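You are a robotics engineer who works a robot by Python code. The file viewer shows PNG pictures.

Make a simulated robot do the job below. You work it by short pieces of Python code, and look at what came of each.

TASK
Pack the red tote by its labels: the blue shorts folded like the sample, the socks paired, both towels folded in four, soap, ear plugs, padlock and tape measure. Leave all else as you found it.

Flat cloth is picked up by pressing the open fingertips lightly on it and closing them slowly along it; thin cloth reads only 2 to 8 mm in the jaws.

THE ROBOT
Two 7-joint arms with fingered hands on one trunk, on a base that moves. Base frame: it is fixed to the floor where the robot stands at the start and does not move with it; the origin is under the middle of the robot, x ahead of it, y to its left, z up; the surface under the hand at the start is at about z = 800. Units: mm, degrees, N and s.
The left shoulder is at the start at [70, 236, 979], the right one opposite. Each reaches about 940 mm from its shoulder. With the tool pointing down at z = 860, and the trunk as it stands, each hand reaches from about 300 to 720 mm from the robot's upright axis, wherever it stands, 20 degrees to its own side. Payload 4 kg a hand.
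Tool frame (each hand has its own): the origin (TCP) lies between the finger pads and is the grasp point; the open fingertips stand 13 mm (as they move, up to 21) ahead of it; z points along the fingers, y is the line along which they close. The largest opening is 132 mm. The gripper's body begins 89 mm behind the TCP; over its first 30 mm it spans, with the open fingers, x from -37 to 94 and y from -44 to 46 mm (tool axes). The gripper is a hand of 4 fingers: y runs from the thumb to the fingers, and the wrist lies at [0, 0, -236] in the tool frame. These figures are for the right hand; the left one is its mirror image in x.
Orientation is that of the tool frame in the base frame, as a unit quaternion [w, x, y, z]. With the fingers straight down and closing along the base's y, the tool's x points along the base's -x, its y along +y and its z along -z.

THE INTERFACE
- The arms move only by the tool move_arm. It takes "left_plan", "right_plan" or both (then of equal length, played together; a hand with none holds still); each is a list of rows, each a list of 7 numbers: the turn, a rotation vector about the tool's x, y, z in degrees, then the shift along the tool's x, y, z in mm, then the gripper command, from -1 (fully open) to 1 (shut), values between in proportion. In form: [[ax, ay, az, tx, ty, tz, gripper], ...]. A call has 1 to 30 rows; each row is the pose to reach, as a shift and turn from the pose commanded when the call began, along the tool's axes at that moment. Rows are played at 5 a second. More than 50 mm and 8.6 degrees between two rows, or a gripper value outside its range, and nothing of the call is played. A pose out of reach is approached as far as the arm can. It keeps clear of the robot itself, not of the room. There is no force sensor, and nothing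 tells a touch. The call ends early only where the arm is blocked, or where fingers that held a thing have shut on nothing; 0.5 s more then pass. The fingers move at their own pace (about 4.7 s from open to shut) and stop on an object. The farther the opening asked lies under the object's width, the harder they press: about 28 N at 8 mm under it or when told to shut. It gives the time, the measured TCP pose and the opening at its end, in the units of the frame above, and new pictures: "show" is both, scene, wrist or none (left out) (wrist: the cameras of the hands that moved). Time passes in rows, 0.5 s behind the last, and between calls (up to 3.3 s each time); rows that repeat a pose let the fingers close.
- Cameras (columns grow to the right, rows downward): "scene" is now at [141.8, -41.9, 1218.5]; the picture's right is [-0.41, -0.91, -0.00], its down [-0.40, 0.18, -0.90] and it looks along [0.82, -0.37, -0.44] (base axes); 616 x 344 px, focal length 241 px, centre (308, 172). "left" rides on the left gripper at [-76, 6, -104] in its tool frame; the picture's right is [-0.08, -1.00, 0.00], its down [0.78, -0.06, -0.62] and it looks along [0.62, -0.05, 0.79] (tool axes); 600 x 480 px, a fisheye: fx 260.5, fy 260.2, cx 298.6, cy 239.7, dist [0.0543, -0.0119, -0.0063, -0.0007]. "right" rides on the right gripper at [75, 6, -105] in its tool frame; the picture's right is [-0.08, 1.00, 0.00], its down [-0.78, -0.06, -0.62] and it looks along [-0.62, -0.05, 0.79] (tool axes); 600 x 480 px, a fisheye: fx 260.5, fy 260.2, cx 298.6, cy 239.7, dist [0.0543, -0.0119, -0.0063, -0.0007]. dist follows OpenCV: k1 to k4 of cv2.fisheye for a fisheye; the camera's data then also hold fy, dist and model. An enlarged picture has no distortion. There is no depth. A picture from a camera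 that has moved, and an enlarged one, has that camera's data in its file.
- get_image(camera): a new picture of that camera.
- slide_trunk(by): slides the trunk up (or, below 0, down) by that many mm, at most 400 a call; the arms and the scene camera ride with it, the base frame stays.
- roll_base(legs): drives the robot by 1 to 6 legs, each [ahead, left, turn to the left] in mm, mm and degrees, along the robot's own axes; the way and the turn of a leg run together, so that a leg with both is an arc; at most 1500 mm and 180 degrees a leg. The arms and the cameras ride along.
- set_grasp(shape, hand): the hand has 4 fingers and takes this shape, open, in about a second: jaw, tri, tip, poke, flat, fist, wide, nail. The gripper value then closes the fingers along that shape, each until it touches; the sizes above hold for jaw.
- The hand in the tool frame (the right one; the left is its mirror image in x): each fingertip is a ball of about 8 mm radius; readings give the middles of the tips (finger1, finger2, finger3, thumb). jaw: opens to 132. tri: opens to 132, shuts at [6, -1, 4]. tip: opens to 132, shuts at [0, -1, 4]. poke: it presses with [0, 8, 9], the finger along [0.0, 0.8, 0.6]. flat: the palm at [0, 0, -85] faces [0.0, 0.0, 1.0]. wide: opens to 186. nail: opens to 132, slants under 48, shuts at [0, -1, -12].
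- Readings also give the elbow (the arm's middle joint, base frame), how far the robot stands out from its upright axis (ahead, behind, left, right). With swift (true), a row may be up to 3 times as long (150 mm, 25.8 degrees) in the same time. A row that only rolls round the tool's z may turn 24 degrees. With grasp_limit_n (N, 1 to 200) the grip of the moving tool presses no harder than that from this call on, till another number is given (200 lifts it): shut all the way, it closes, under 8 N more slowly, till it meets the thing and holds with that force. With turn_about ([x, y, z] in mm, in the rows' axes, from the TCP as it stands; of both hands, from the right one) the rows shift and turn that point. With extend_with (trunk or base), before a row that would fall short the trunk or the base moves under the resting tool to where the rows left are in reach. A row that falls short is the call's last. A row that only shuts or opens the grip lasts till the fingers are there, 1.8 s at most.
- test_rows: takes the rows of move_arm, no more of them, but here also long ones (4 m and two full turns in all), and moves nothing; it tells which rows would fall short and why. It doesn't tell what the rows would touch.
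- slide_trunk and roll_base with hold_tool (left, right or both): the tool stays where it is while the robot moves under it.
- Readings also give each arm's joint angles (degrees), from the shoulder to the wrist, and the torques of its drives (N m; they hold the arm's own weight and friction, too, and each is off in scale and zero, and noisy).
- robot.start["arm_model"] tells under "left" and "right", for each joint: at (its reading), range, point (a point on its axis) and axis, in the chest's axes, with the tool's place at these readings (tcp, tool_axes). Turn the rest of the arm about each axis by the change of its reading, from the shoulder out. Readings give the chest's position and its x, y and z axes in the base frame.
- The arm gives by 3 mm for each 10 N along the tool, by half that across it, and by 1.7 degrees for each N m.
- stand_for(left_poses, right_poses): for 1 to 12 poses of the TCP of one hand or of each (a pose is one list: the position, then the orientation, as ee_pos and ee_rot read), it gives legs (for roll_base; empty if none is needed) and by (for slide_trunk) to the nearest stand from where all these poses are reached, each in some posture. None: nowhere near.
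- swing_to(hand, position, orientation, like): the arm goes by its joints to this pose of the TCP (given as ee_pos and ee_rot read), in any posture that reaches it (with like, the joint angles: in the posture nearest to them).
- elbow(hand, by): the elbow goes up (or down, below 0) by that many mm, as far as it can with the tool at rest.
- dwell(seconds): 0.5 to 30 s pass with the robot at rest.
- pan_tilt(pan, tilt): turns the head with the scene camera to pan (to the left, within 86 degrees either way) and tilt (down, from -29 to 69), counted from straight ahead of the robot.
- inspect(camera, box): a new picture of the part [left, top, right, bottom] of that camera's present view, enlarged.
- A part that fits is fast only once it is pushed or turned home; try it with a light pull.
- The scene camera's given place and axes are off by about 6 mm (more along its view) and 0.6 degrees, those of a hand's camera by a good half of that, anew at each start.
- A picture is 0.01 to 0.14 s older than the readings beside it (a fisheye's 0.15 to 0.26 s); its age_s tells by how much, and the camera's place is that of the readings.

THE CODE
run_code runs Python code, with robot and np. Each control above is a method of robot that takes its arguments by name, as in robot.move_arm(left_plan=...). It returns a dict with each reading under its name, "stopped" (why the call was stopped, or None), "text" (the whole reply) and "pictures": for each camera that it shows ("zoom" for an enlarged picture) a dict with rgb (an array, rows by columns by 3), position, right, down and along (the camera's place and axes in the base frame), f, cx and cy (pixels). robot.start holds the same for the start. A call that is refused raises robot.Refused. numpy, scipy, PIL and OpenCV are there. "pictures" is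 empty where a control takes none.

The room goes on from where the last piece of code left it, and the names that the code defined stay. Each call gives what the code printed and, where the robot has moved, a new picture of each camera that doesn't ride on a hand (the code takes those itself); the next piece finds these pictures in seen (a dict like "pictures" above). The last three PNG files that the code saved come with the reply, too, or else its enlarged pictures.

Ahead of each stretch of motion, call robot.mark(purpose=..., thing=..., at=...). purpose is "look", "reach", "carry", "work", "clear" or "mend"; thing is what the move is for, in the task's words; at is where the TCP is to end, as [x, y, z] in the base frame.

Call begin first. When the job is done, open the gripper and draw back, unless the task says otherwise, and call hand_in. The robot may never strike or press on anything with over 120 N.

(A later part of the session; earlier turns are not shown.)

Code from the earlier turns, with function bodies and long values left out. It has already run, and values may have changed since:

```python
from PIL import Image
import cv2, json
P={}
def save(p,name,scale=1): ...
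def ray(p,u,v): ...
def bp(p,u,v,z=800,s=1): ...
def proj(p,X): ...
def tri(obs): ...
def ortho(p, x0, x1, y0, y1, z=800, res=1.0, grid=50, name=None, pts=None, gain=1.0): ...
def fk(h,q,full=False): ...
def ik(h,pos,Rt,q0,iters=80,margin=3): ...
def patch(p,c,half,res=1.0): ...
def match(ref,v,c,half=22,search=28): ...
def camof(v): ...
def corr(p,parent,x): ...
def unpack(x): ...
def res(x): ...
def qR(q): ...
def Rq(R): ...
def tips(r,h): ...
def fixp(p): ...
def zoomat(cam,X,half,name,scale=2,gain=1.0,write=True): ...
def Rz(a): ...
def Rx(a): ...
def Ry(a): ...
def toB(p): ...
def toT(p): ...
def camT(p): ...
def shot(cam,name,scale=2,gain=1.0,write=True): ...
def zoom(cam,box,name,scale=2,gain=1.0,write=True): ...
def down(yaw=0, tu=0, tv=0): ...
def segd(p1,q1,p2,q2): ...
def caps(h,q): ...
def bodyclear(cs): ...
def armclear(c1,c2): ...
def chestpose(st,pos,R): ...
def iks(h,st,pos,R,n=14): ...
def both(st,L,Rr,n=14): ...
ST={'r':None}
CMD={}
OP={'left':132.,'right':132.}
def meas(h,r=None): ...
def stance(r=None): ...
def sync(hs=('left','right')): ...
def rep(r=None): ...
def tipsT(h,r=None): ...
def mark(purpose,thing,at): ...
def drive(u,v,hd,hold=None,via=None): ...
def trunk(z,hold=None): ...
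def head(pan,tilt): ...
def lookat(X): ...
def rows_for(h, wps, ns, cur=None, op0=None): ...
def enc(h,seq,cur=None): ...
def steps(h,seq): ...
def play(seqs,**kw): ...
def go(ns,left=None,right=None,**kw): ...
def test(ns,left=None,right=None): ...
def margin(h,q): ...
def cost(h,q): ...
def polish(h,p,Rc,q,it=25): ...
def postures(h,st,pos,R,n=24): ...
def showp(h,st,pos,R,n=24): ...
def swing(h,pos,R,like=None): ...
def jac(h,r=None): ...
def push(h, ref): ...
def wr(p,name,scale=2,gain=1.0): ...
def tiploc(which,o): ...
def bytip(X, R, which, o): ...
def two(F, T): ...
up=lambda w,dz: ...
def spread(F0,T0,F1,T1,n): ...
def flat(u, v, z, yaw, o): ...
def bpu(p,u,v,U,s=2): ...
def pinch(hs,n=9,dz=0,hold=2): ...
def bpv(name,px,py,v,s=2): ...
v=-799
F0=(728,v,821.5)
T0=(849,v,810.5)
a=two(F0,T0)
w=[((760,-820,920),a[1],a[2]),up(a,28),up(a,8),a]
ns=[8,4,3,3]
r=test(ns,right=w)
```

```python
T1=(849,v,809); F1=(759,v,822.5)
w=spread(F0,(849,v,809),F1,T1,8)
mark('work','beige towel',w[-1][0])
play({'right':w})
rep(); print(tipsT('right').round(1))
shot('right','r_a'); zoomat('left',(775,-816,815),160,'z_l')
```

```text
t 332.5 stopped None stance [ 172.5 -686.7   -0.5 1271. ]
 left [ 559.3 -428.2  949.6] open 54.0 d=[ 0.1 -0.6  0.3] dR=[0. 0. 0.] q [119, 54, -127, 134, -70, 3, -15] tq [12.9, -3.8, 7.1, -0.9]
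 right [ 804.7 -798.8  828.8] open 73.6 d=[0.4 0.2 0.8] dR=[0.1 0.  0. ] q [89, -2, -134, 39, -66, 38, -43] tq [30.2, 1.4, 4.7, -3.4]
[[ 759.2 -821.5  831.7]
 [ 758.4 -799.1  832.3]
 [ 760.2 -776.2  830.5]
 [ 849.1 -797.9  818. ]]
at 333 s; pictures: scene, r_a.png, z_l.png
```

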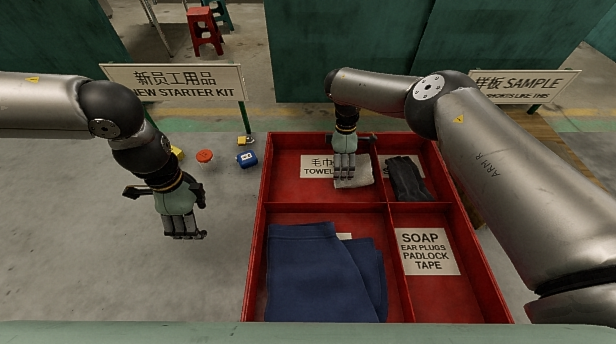

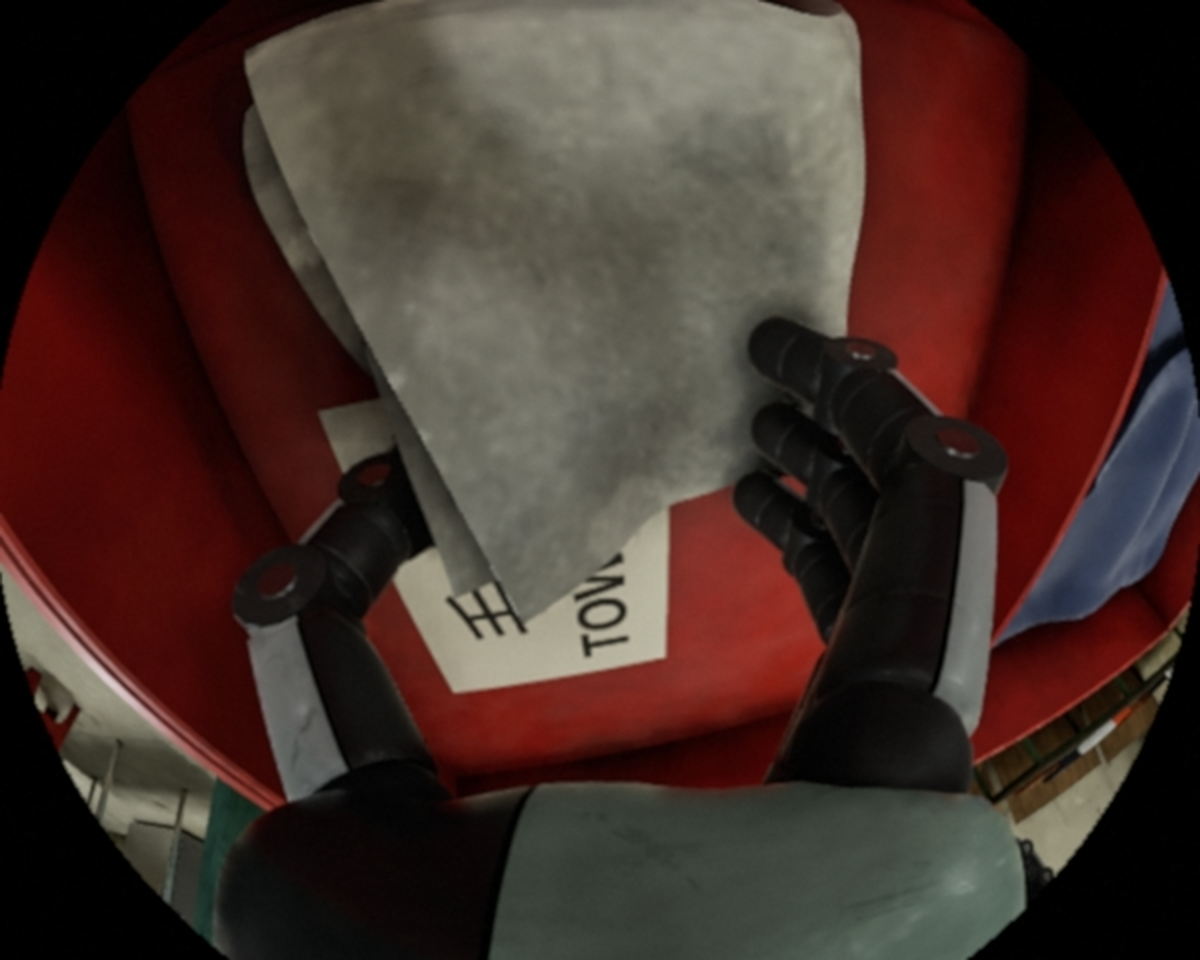

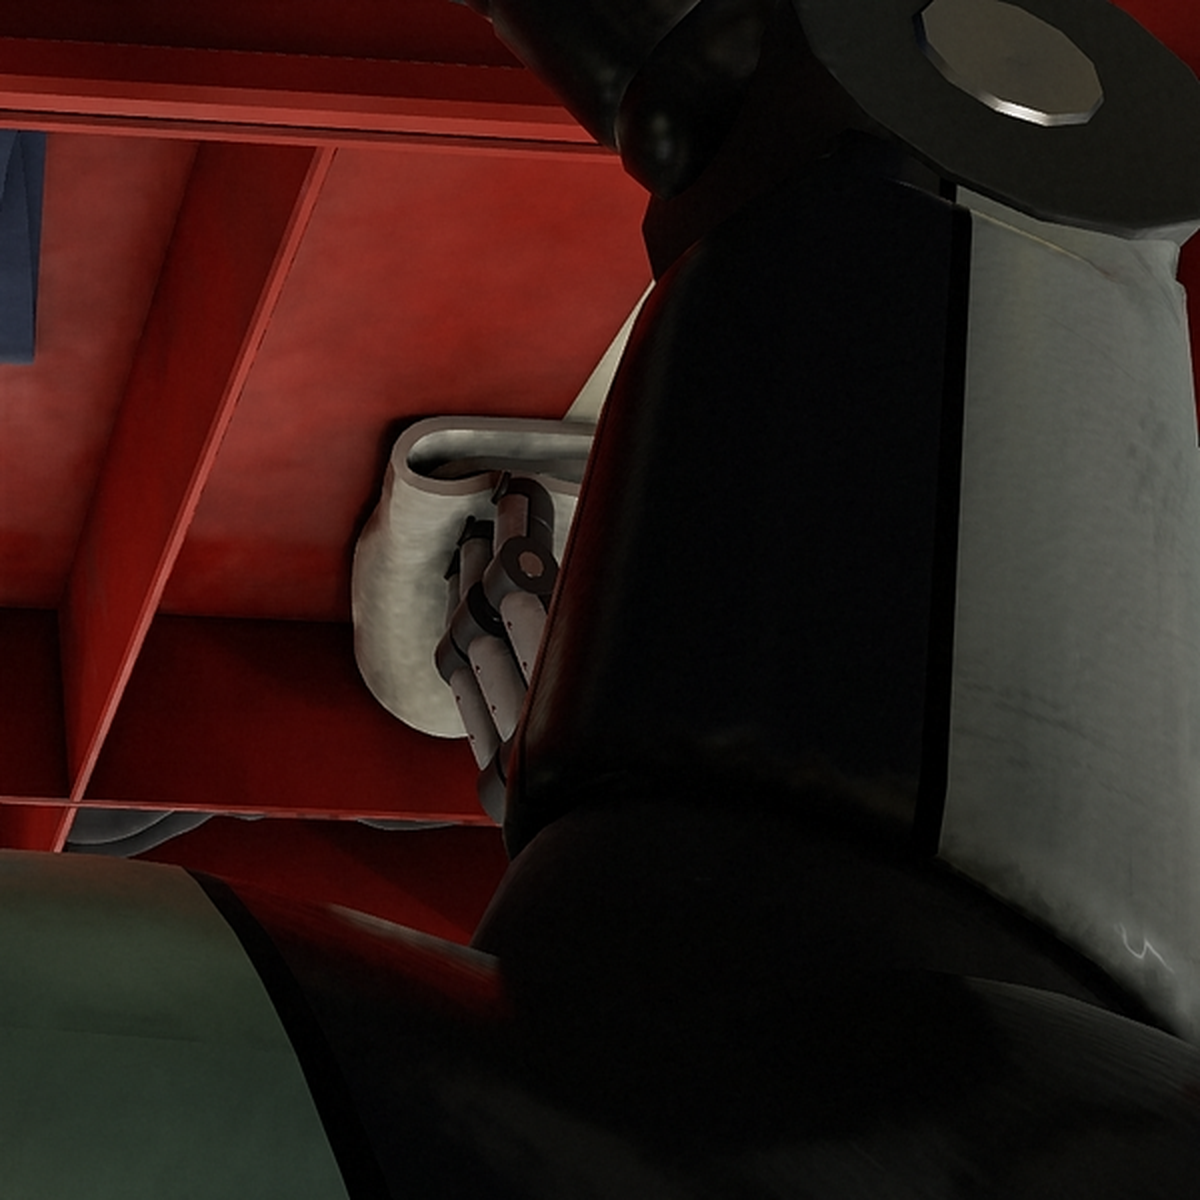

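```python
F2=(759,v,827)
w=spread(F1,T1,F2,T1,4)
play({'right':w})
rep(); print(tipsT('right').round(1))
shot('right','r_a'); zoomat('left',(775,-816,815),160,'z_l'); zoomat('scene',(790,-836,815),130,'z_b')
```

```text
t 333.7 stopped None stance [ 172.5 -686.7   -0.5 1271. ]
 left [ 559.4 -428.3  949.6] open 54.0 d=[ 0.1 -0.7  0.3] dR=[0. 0. 0.] q [119, 54, -127, 134, -70, 3, -15] tq [12.9, -3.5, 7.0, -0.7]
 right [ 805.1 -799.6  830.8] open 73.6 d=[ 0.6 -0.6  0.6] dR=[ 0.2 -0.1  0.1] q [87, -7, -142, 31, -65, 50, -45] tq [30.3, 0.5, 3.1, -4.4]
[[ 759.8 -822.5  835.8]
 [ 760.  -799.4  835.9]
 [ 760.3 -776.8  836. ]
 [ 850.2 -799.6  817.5]]
at 334 s; pictures: scene, r_a.png, z_l.png, z_b.png
```

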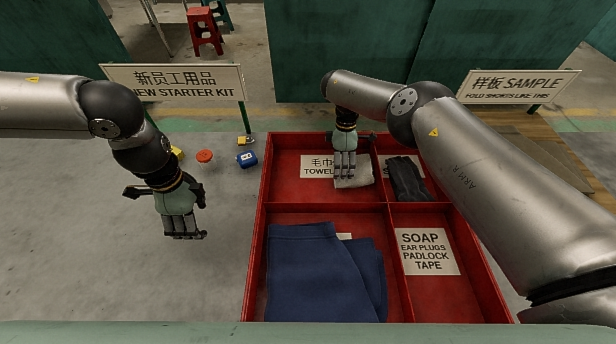

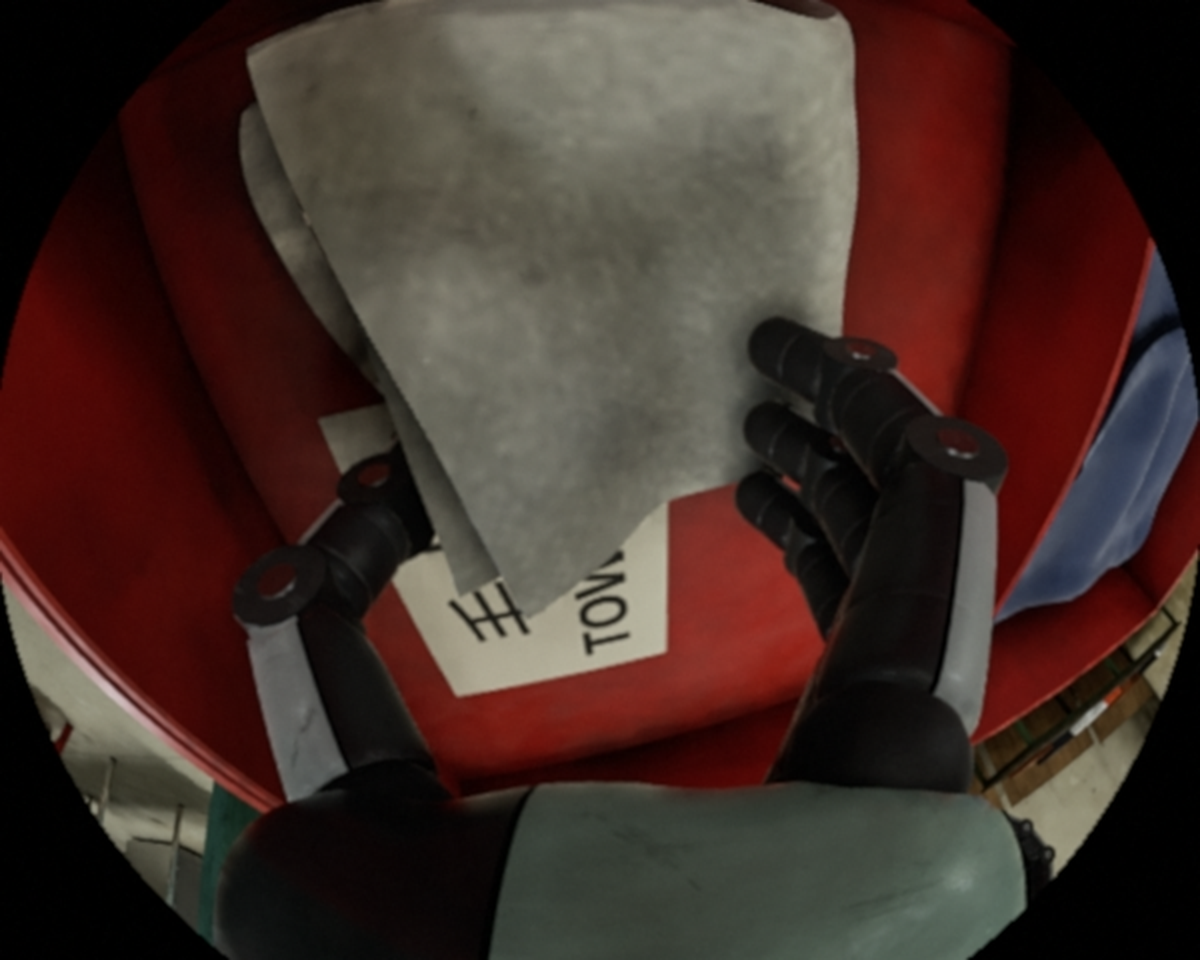

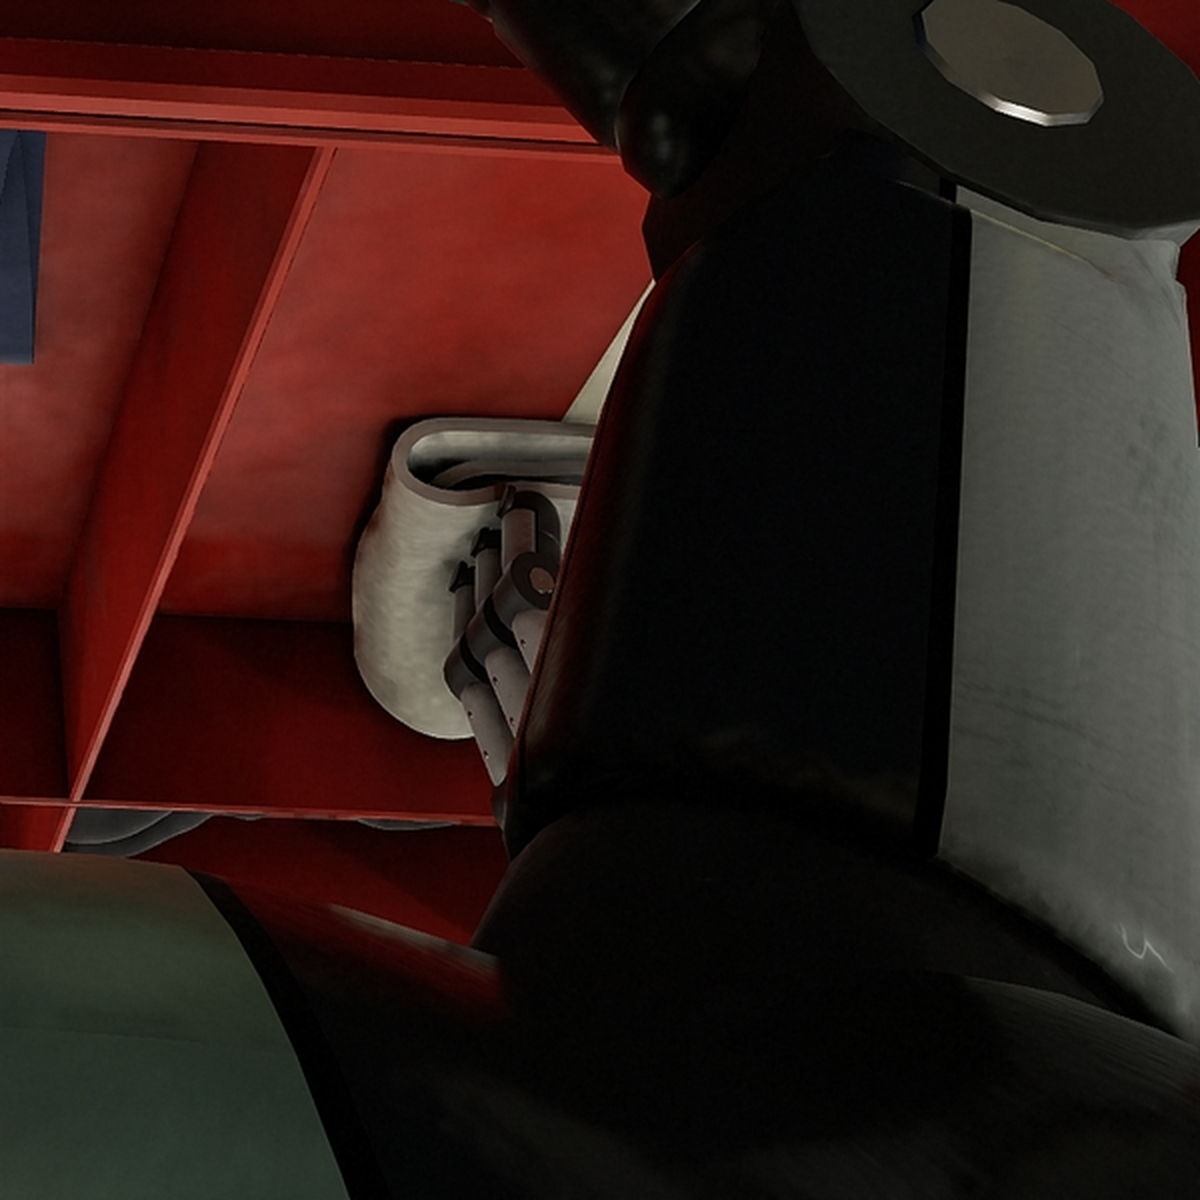

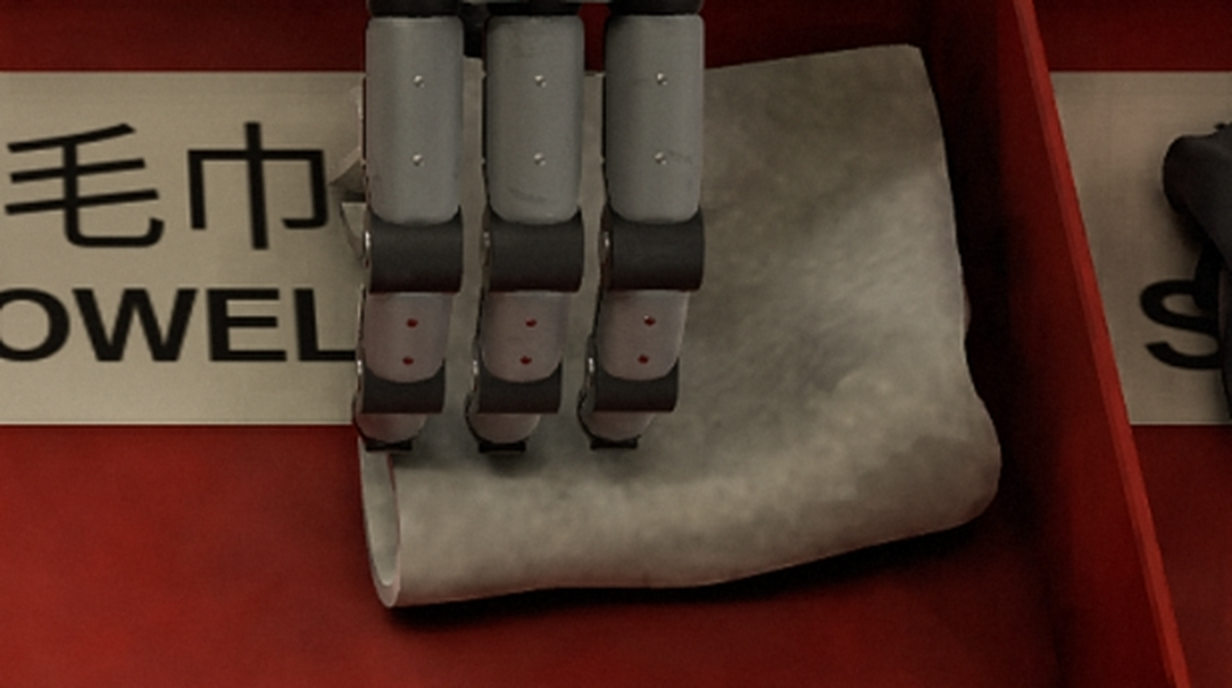

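```python
mark('mend','beige towel',(788,v,828))
w=spread(F2,T1,(759,v,821.5),T1,2)+spread((759,v,821.5),T1,(726,v,821.5),T1,7)+spread((726,v,821.5),T1,(726,v,827.5),T1,2)
play({'right':w})
rep(); print(tipsT('right').round(1))
shot('right','r_a'); zoomat('left',(775,-816,815),160,'z_l'); zoomat('scene',(790,-836,815),130,'z_b')
```

```text
t 336.3 stopped None stance [ 172.4 -686.7   -0.5 1271. ]
 left [ 559.4 -428.   949.5] open 54.0 d=[ 0.2 -0.4  0.2] dR=[0. 0. 0.] q [119, 54, -127, 134, -70, 3, -15] tq [12.9, -4.4, 6.6, -0.4]
 right [ 787.7 -798.8  830.9] open 105.6 d=[-0.1  0.2  0.4] dR=[-0.  -0.1  0.2] q [90, 3, -126, 49, -67, 30, -41] tq [30.0, 1.9, 7.3, -2.8]
[[ 727.  -822.4  834.3]
 [ 726.1 -799.3  835.8]
 [ 727.1 -775.8  836.3]
 [ 849.3 -799.3  816.5]]
at 336 s; pictures: scene, r_a.png, z_l.png, z_b.png
```

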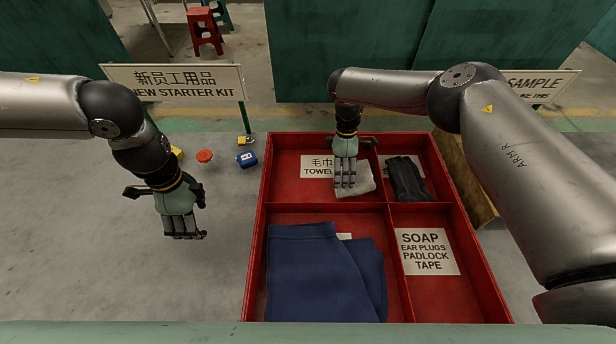

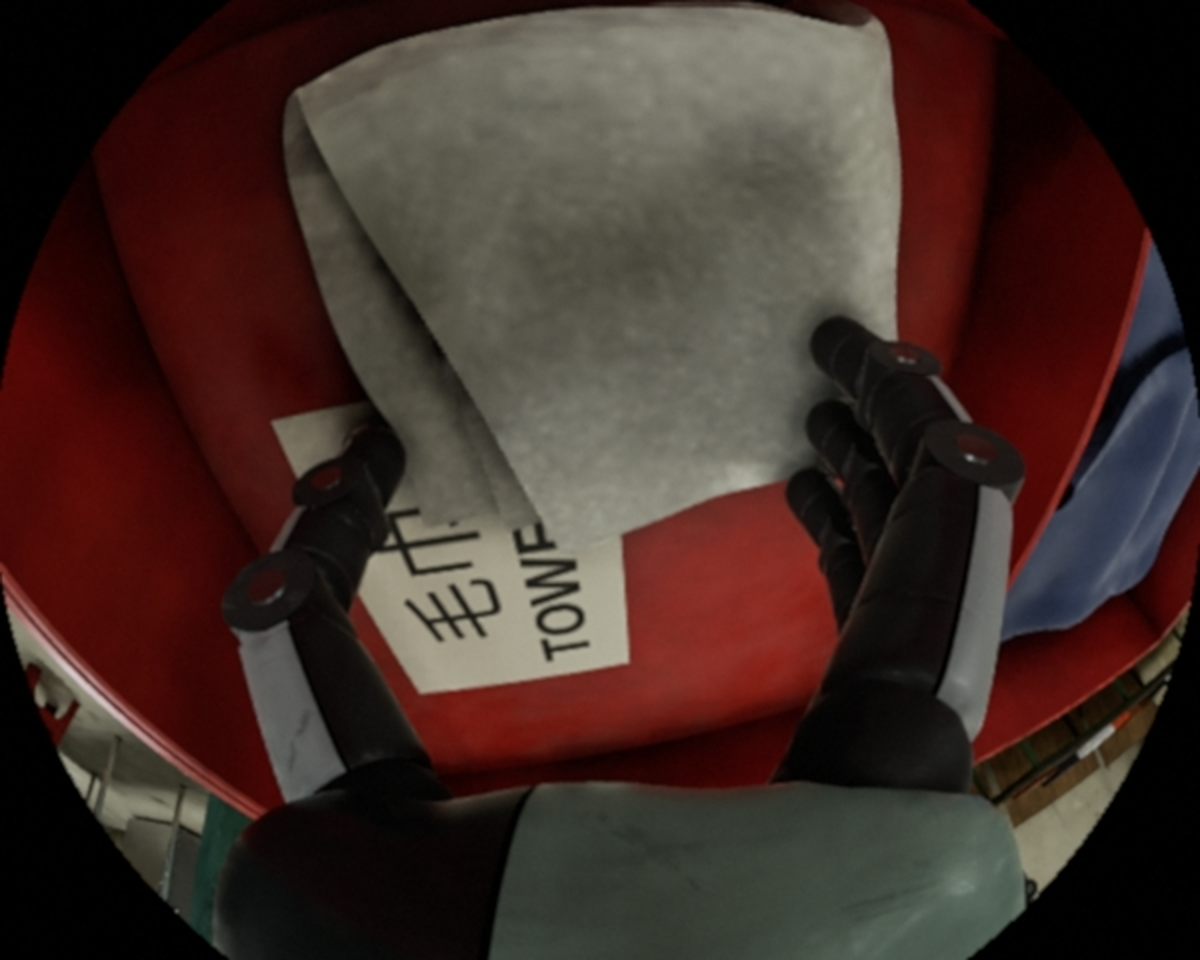

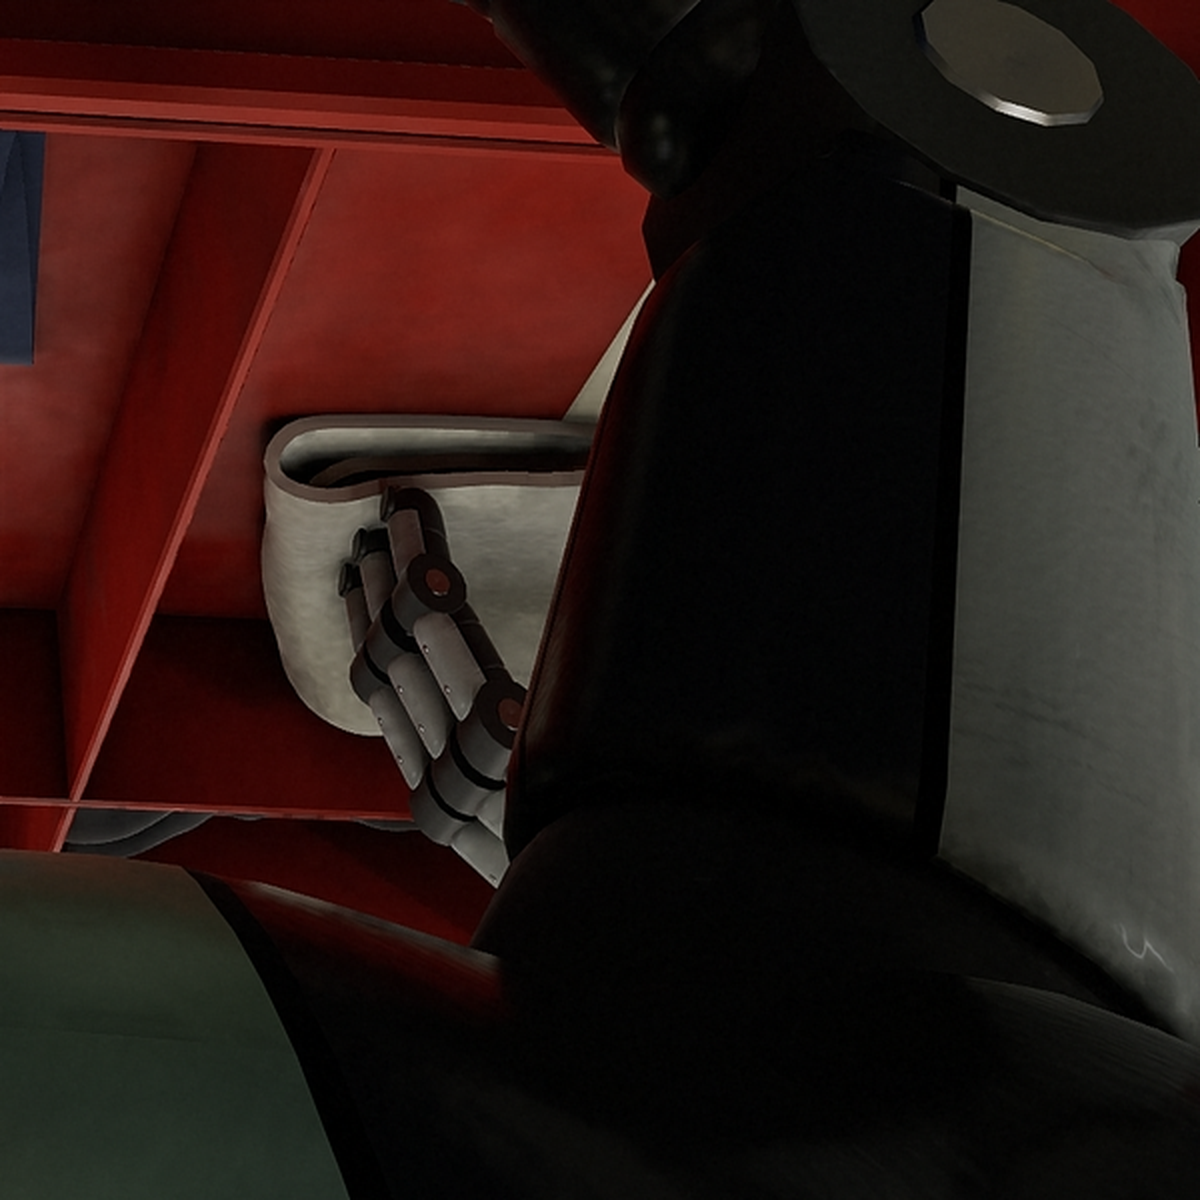

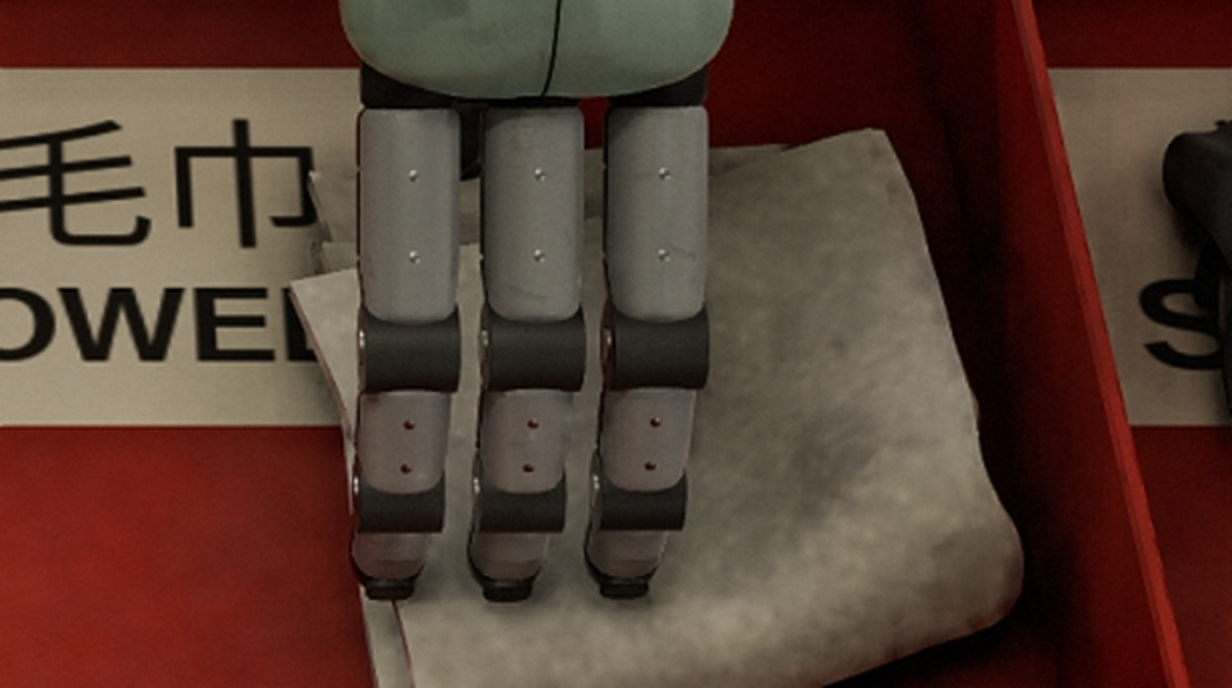

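```python
w=spread((726,v,827.5),T1,(746,v,827),(848,v,808.5),5)
play({'right':w})
rep(); print(tipsT('right').round(1))
shot('right','r_a'); zoomat('left',(775,-816,815),160,'z_l'); zoomat('scene',(790,-836,815),130,'z_b')
```

```text
t 337.8 stopped None stance [ 172.5 -686.7   -0.5 1271. ]
 left [ 559.3 -428.3  949.7] open 54.0 d=[ 0.  -0.7  0.4] dR=[0. 0. 0.] q [119, 54, -127, 134, -70, 3, -15] tq [13.1, -4.4, 7.1, -0.6]
 right [ 797.3 -799.1  830.4] open 36.0 d=[-0.2 -0.1  0.5] dR=[-0.  -0.2  0.2] q [88, -3, -132, 39, -68, 38, -45] tq [29.8, 1.4, 5.2, -3.2]
[[ 770.2 -822.1  831.3]
 [ 770.3 -799.4  831.4]
 [ 771.6 -776.6  830.7]
 [ 817.6 -799.2  825.6]]
at 338 s; pictures: scene, r_a.png, z_l.png, z_b.png
```

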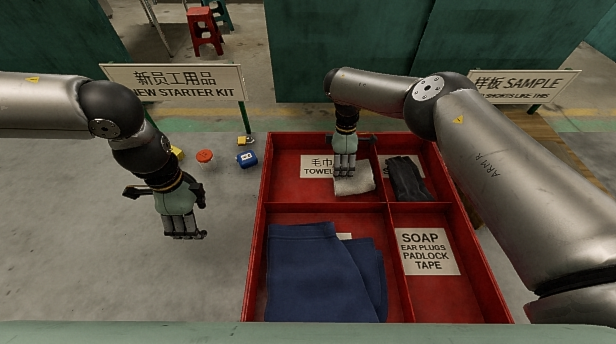

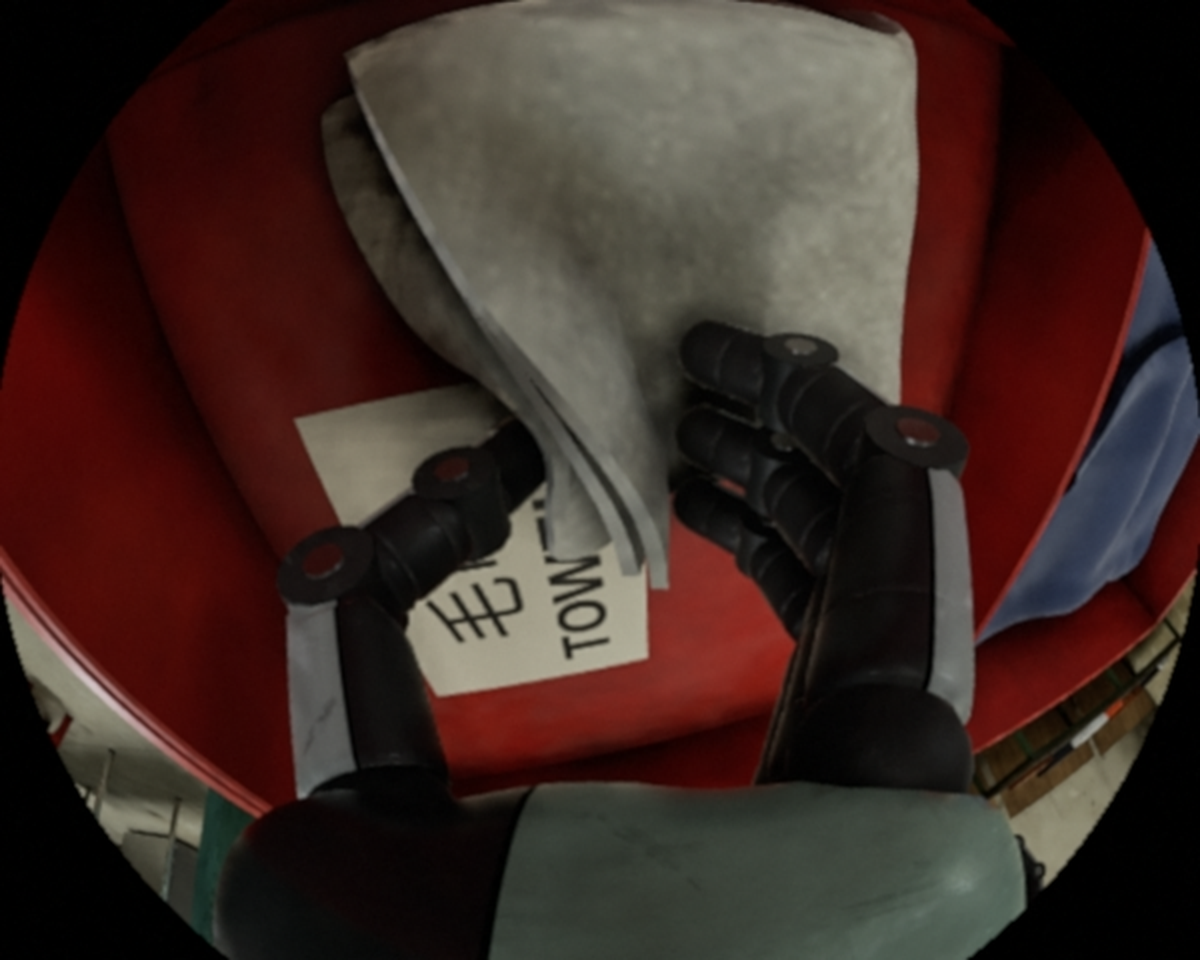

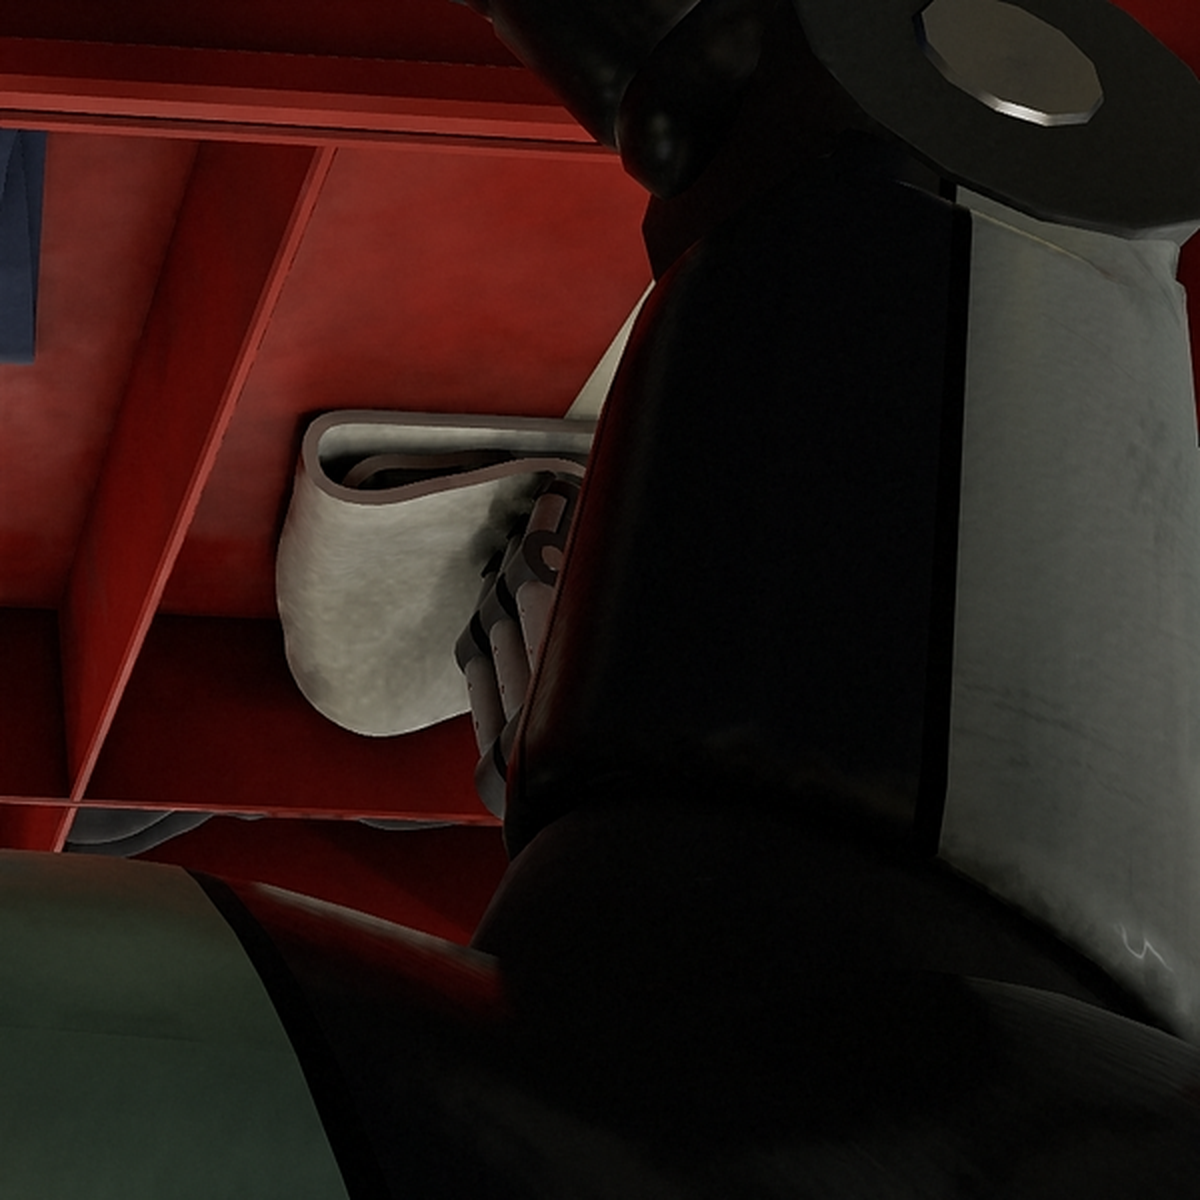

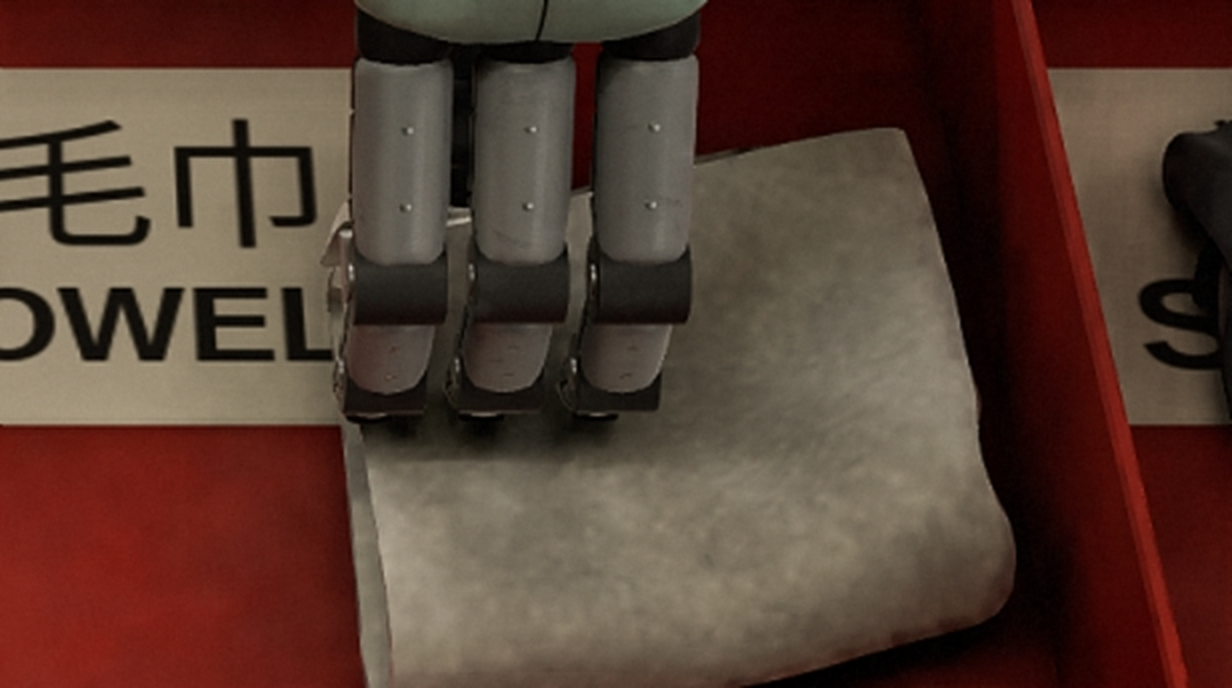

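```python
print(ST['r']['text'])
print(OP, [round(x[2],1) for x in w])
print(np.round(enc('right',w),3))
```

```text
t: 337.8
left_ee_pos: [591.2, -383.1, 949.7]
left_ee_rot: [0.0, 0.732, -0.681, -0.001]
left_opening: 54.0
left_shape: jaw
left_fingertips: [[-22.4, 35.0, 4.3], [0.5, 36.3, 5.0], [23.3, 34.8, 6.0], [0.5, -37.6, 4.2]]
left_joint angles: [118.6, 54.2, -126.6, 134.0, -69.8, 2.9, -14.9]
left_joint torques: [13.09, -4.36, 7.06, -0.62, -0.03, -0.18, 0.05]
left_elbow: [463.0, -150.8, 1361.9]
right_ee_pos: [857.5, -734.1, 830.4]
right_ee_rot: [0.072, 0.732, -0.674, -0.066]
right_opening: 36.0
right_shape: jaw
right_fingertips: [[22.9, 26.8, 4.4], [0.2, 26.6, 4.3], [-22.6, 25.1, 4.7], [0.2, -20.9, 0.7]]
right_joint angles: [88.3, -2.6, -132.2, 38.6, -68.1, 38.5, -45.2]
right_joint torques: [29.76, 1.42, 5.18, -3.21, -0.25, -0.07, -0.04]
right_elbow: [654.2, -838.0, 1239.9]
right joints allow a turn about the tool's z of: [230.0, -140.0]
trunk travel left (down, up): [-750.0, 190.0]
robot x, y, heading: [225.8, -671.1, 4.0]
stands out: [730.0, 290.0, 580.0, 300.0]
chest position: [229.7, -670.5, 1271.0]
chest axes: [[0.9973, 0.0739, -0.0038], [-0.0739, 0.9973, -0.0011], [0.0037, 0.0014, 1.0]]
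head pan, tilt: [-0.1, 52.0]
{'left': np.float64(55.0), 'right': np.float64(86.44482620951226)} [np.float64(103.0), np.float64(98.9), np.float64(94.7), np.float64(90.6), np.float64(86.4)]
[[ 1.6  0.  -0.   0.   7.6  1.1 -0.6]
 [ 1.2  0.   0.   0.   5.7  0.8 -0.5]
 [ 0.8  0.   0.   0.   3.8  0.6 -0.4]
 [ 0.4  0.   0.   0.   1.9  0.3 -0.4]
 [ 0.   0.   0.   0.   0.   0.  -0.3]]
at 338 s; pictures: none, as the robot has not moved
```

```python
p,R=CMD['right']
w=[(p+[5,0,12],R,95),(p+[10,0,40],down(90,0),95),((720,-850,960),down(90,0),95)]
ns=[3,4,6]
r=test(ns,right=w)
seq=rows_for('right',w,ns); seq=[(a,b,95) for a,b,c in seq]
if 'short' not in r['text']:
    mark('clear','beige towel',(720,-850,960))
    play({'right':seq})
    rep()
    shot('right','r_a'); zoomat('left',(775,-816,815),160,'z_l'); zoomat('scene',(790,-836,815),130,'z_b')
```

```text
right max step [32.8  3.9]
every row is in reach
right fingertips at the last pose, as now bent (base frame): [[760.0, -816.0, 955.0], [760.0, -793.0, 955.0], [758.0, -770.0, 955.0], [808.0, -789.0, 957.0]]
t 342.2 stopped None stance [ 172.4 -686.7   -0.5 1270.5]
 left [ 559.5 -428.6  949.7] open 54.0 d=[ 0.2 -1.   0.4] dR=[ 0.2 -0.  -0. ] q [119, 54, -127, 134, -70, 3, -15] tq [12.5, -4.2, 7.2, -1.0]
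 right [ 720.1 -850.5  959.9] open 92.8 d=[ 0.1 -0.5 -0.1] dR=[-0.2  0.   0.1] q [108, 28, -117, 97, -70, 14, -23] tq [25.1, 0.3, 10.4, -2.4]
at 342 s; pictures: scene, r_a.png, z_l.png, z_b.png
```

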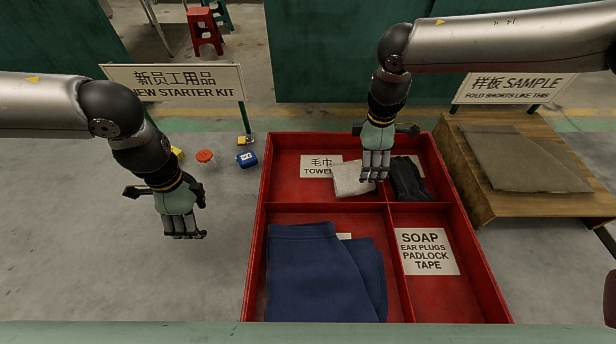

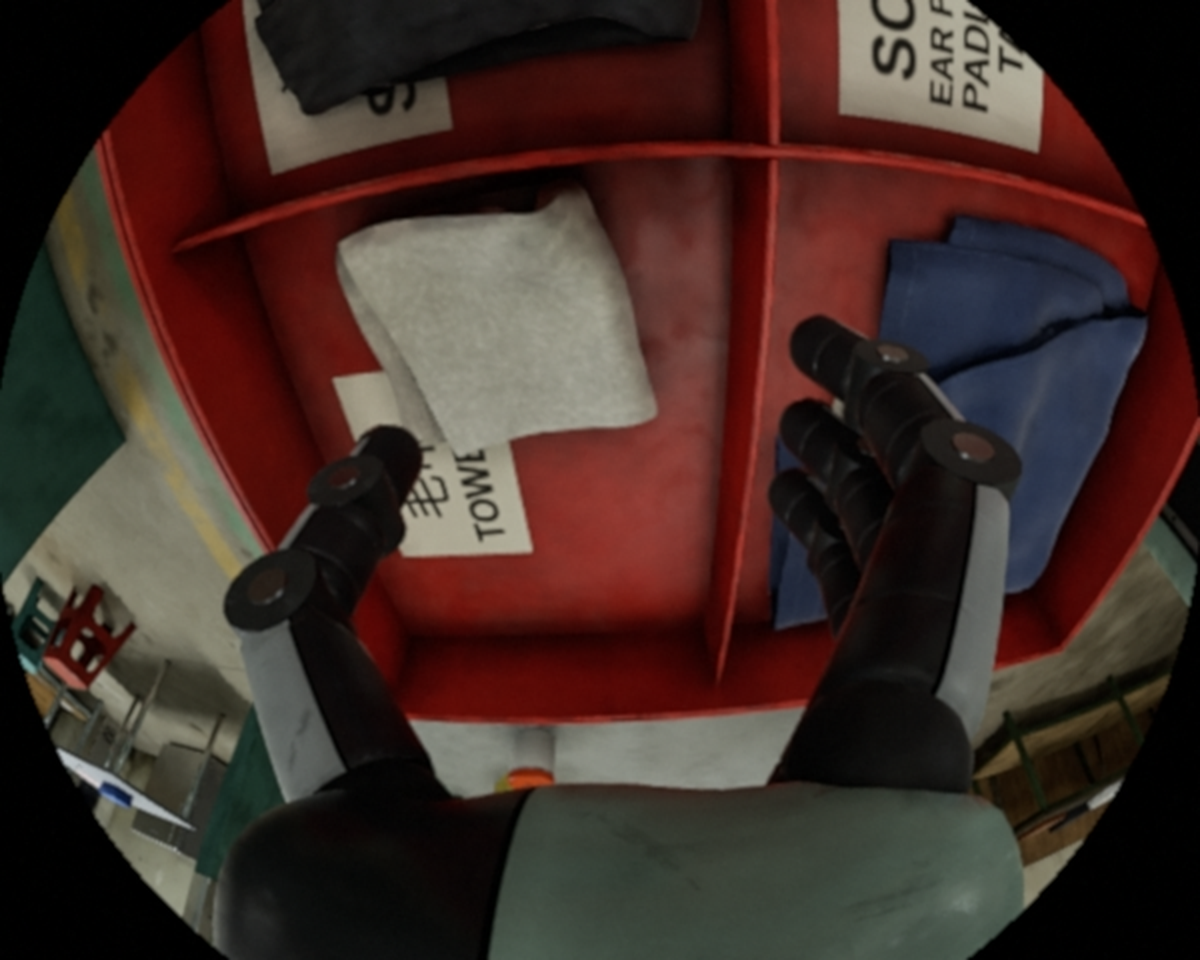

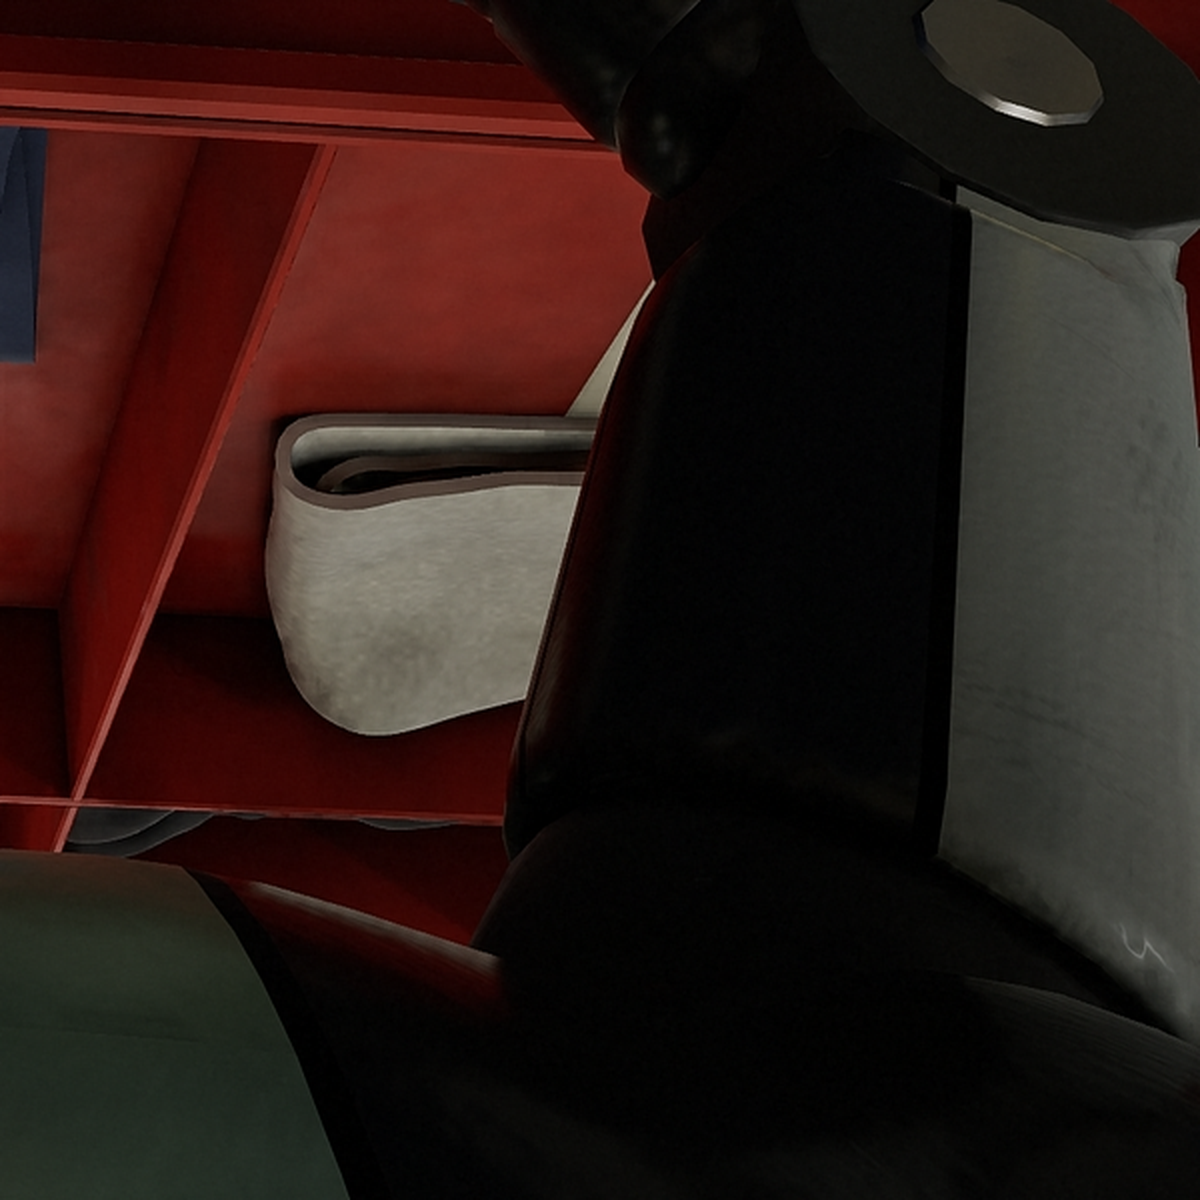

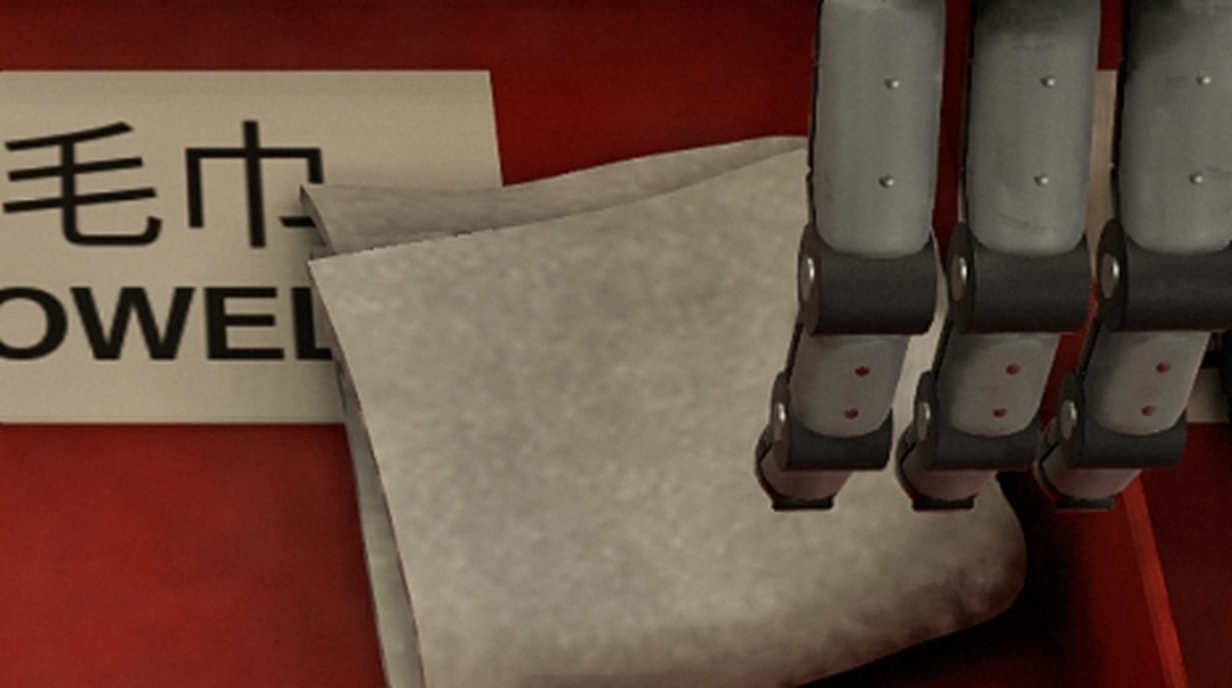

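```python
print(bp('z_b',302,185,812,2).round(),bp('z_b',308,260,825,2).round())
for n in ['g1','gl3','gl1','gl2','z7g']:
    print(n,P[n]['position'].round(),P[n]['along'].round(2),P[n]['rgb'].shape)
for n in ['g1','gl3','z7g']:
    im=np.asarray(P[n]['rgb']).astype(float)
    im=np.clip(im*1.6,0,255).astype(np.uint8)
    Image.fromarray(cv2.resize(im,None,fx=2,fy=2,interpolation=cv2.INTER_CUBIC)).save('v_'+n+'.png')
```

```text
[ 840. -768.  812.] [ 808. -767.  825.]
g1 [ 301.  255. 1467.] [ 0.6  0.  -0.8] (344, 616, 3)
gl3 [ 673.  578. 1028.] [ 0.1 -0.6 -0.8] (600, 600, 3)
gl1 [ 510.  664. 1024.] [ 0.1 -0.6 -0.8] (480, 600, 3)
gl2 [ 491.  741. 1028.] [ 0.1 -0.6 -0.8] (480, 600, 3)
z7g [ 130.   17. 1536.] [ 0.7  0.2 -0.7] (344, 616, 3)
at 342 s; pictures: v_g1.png, v_gl3.png, v_z7g.png
```

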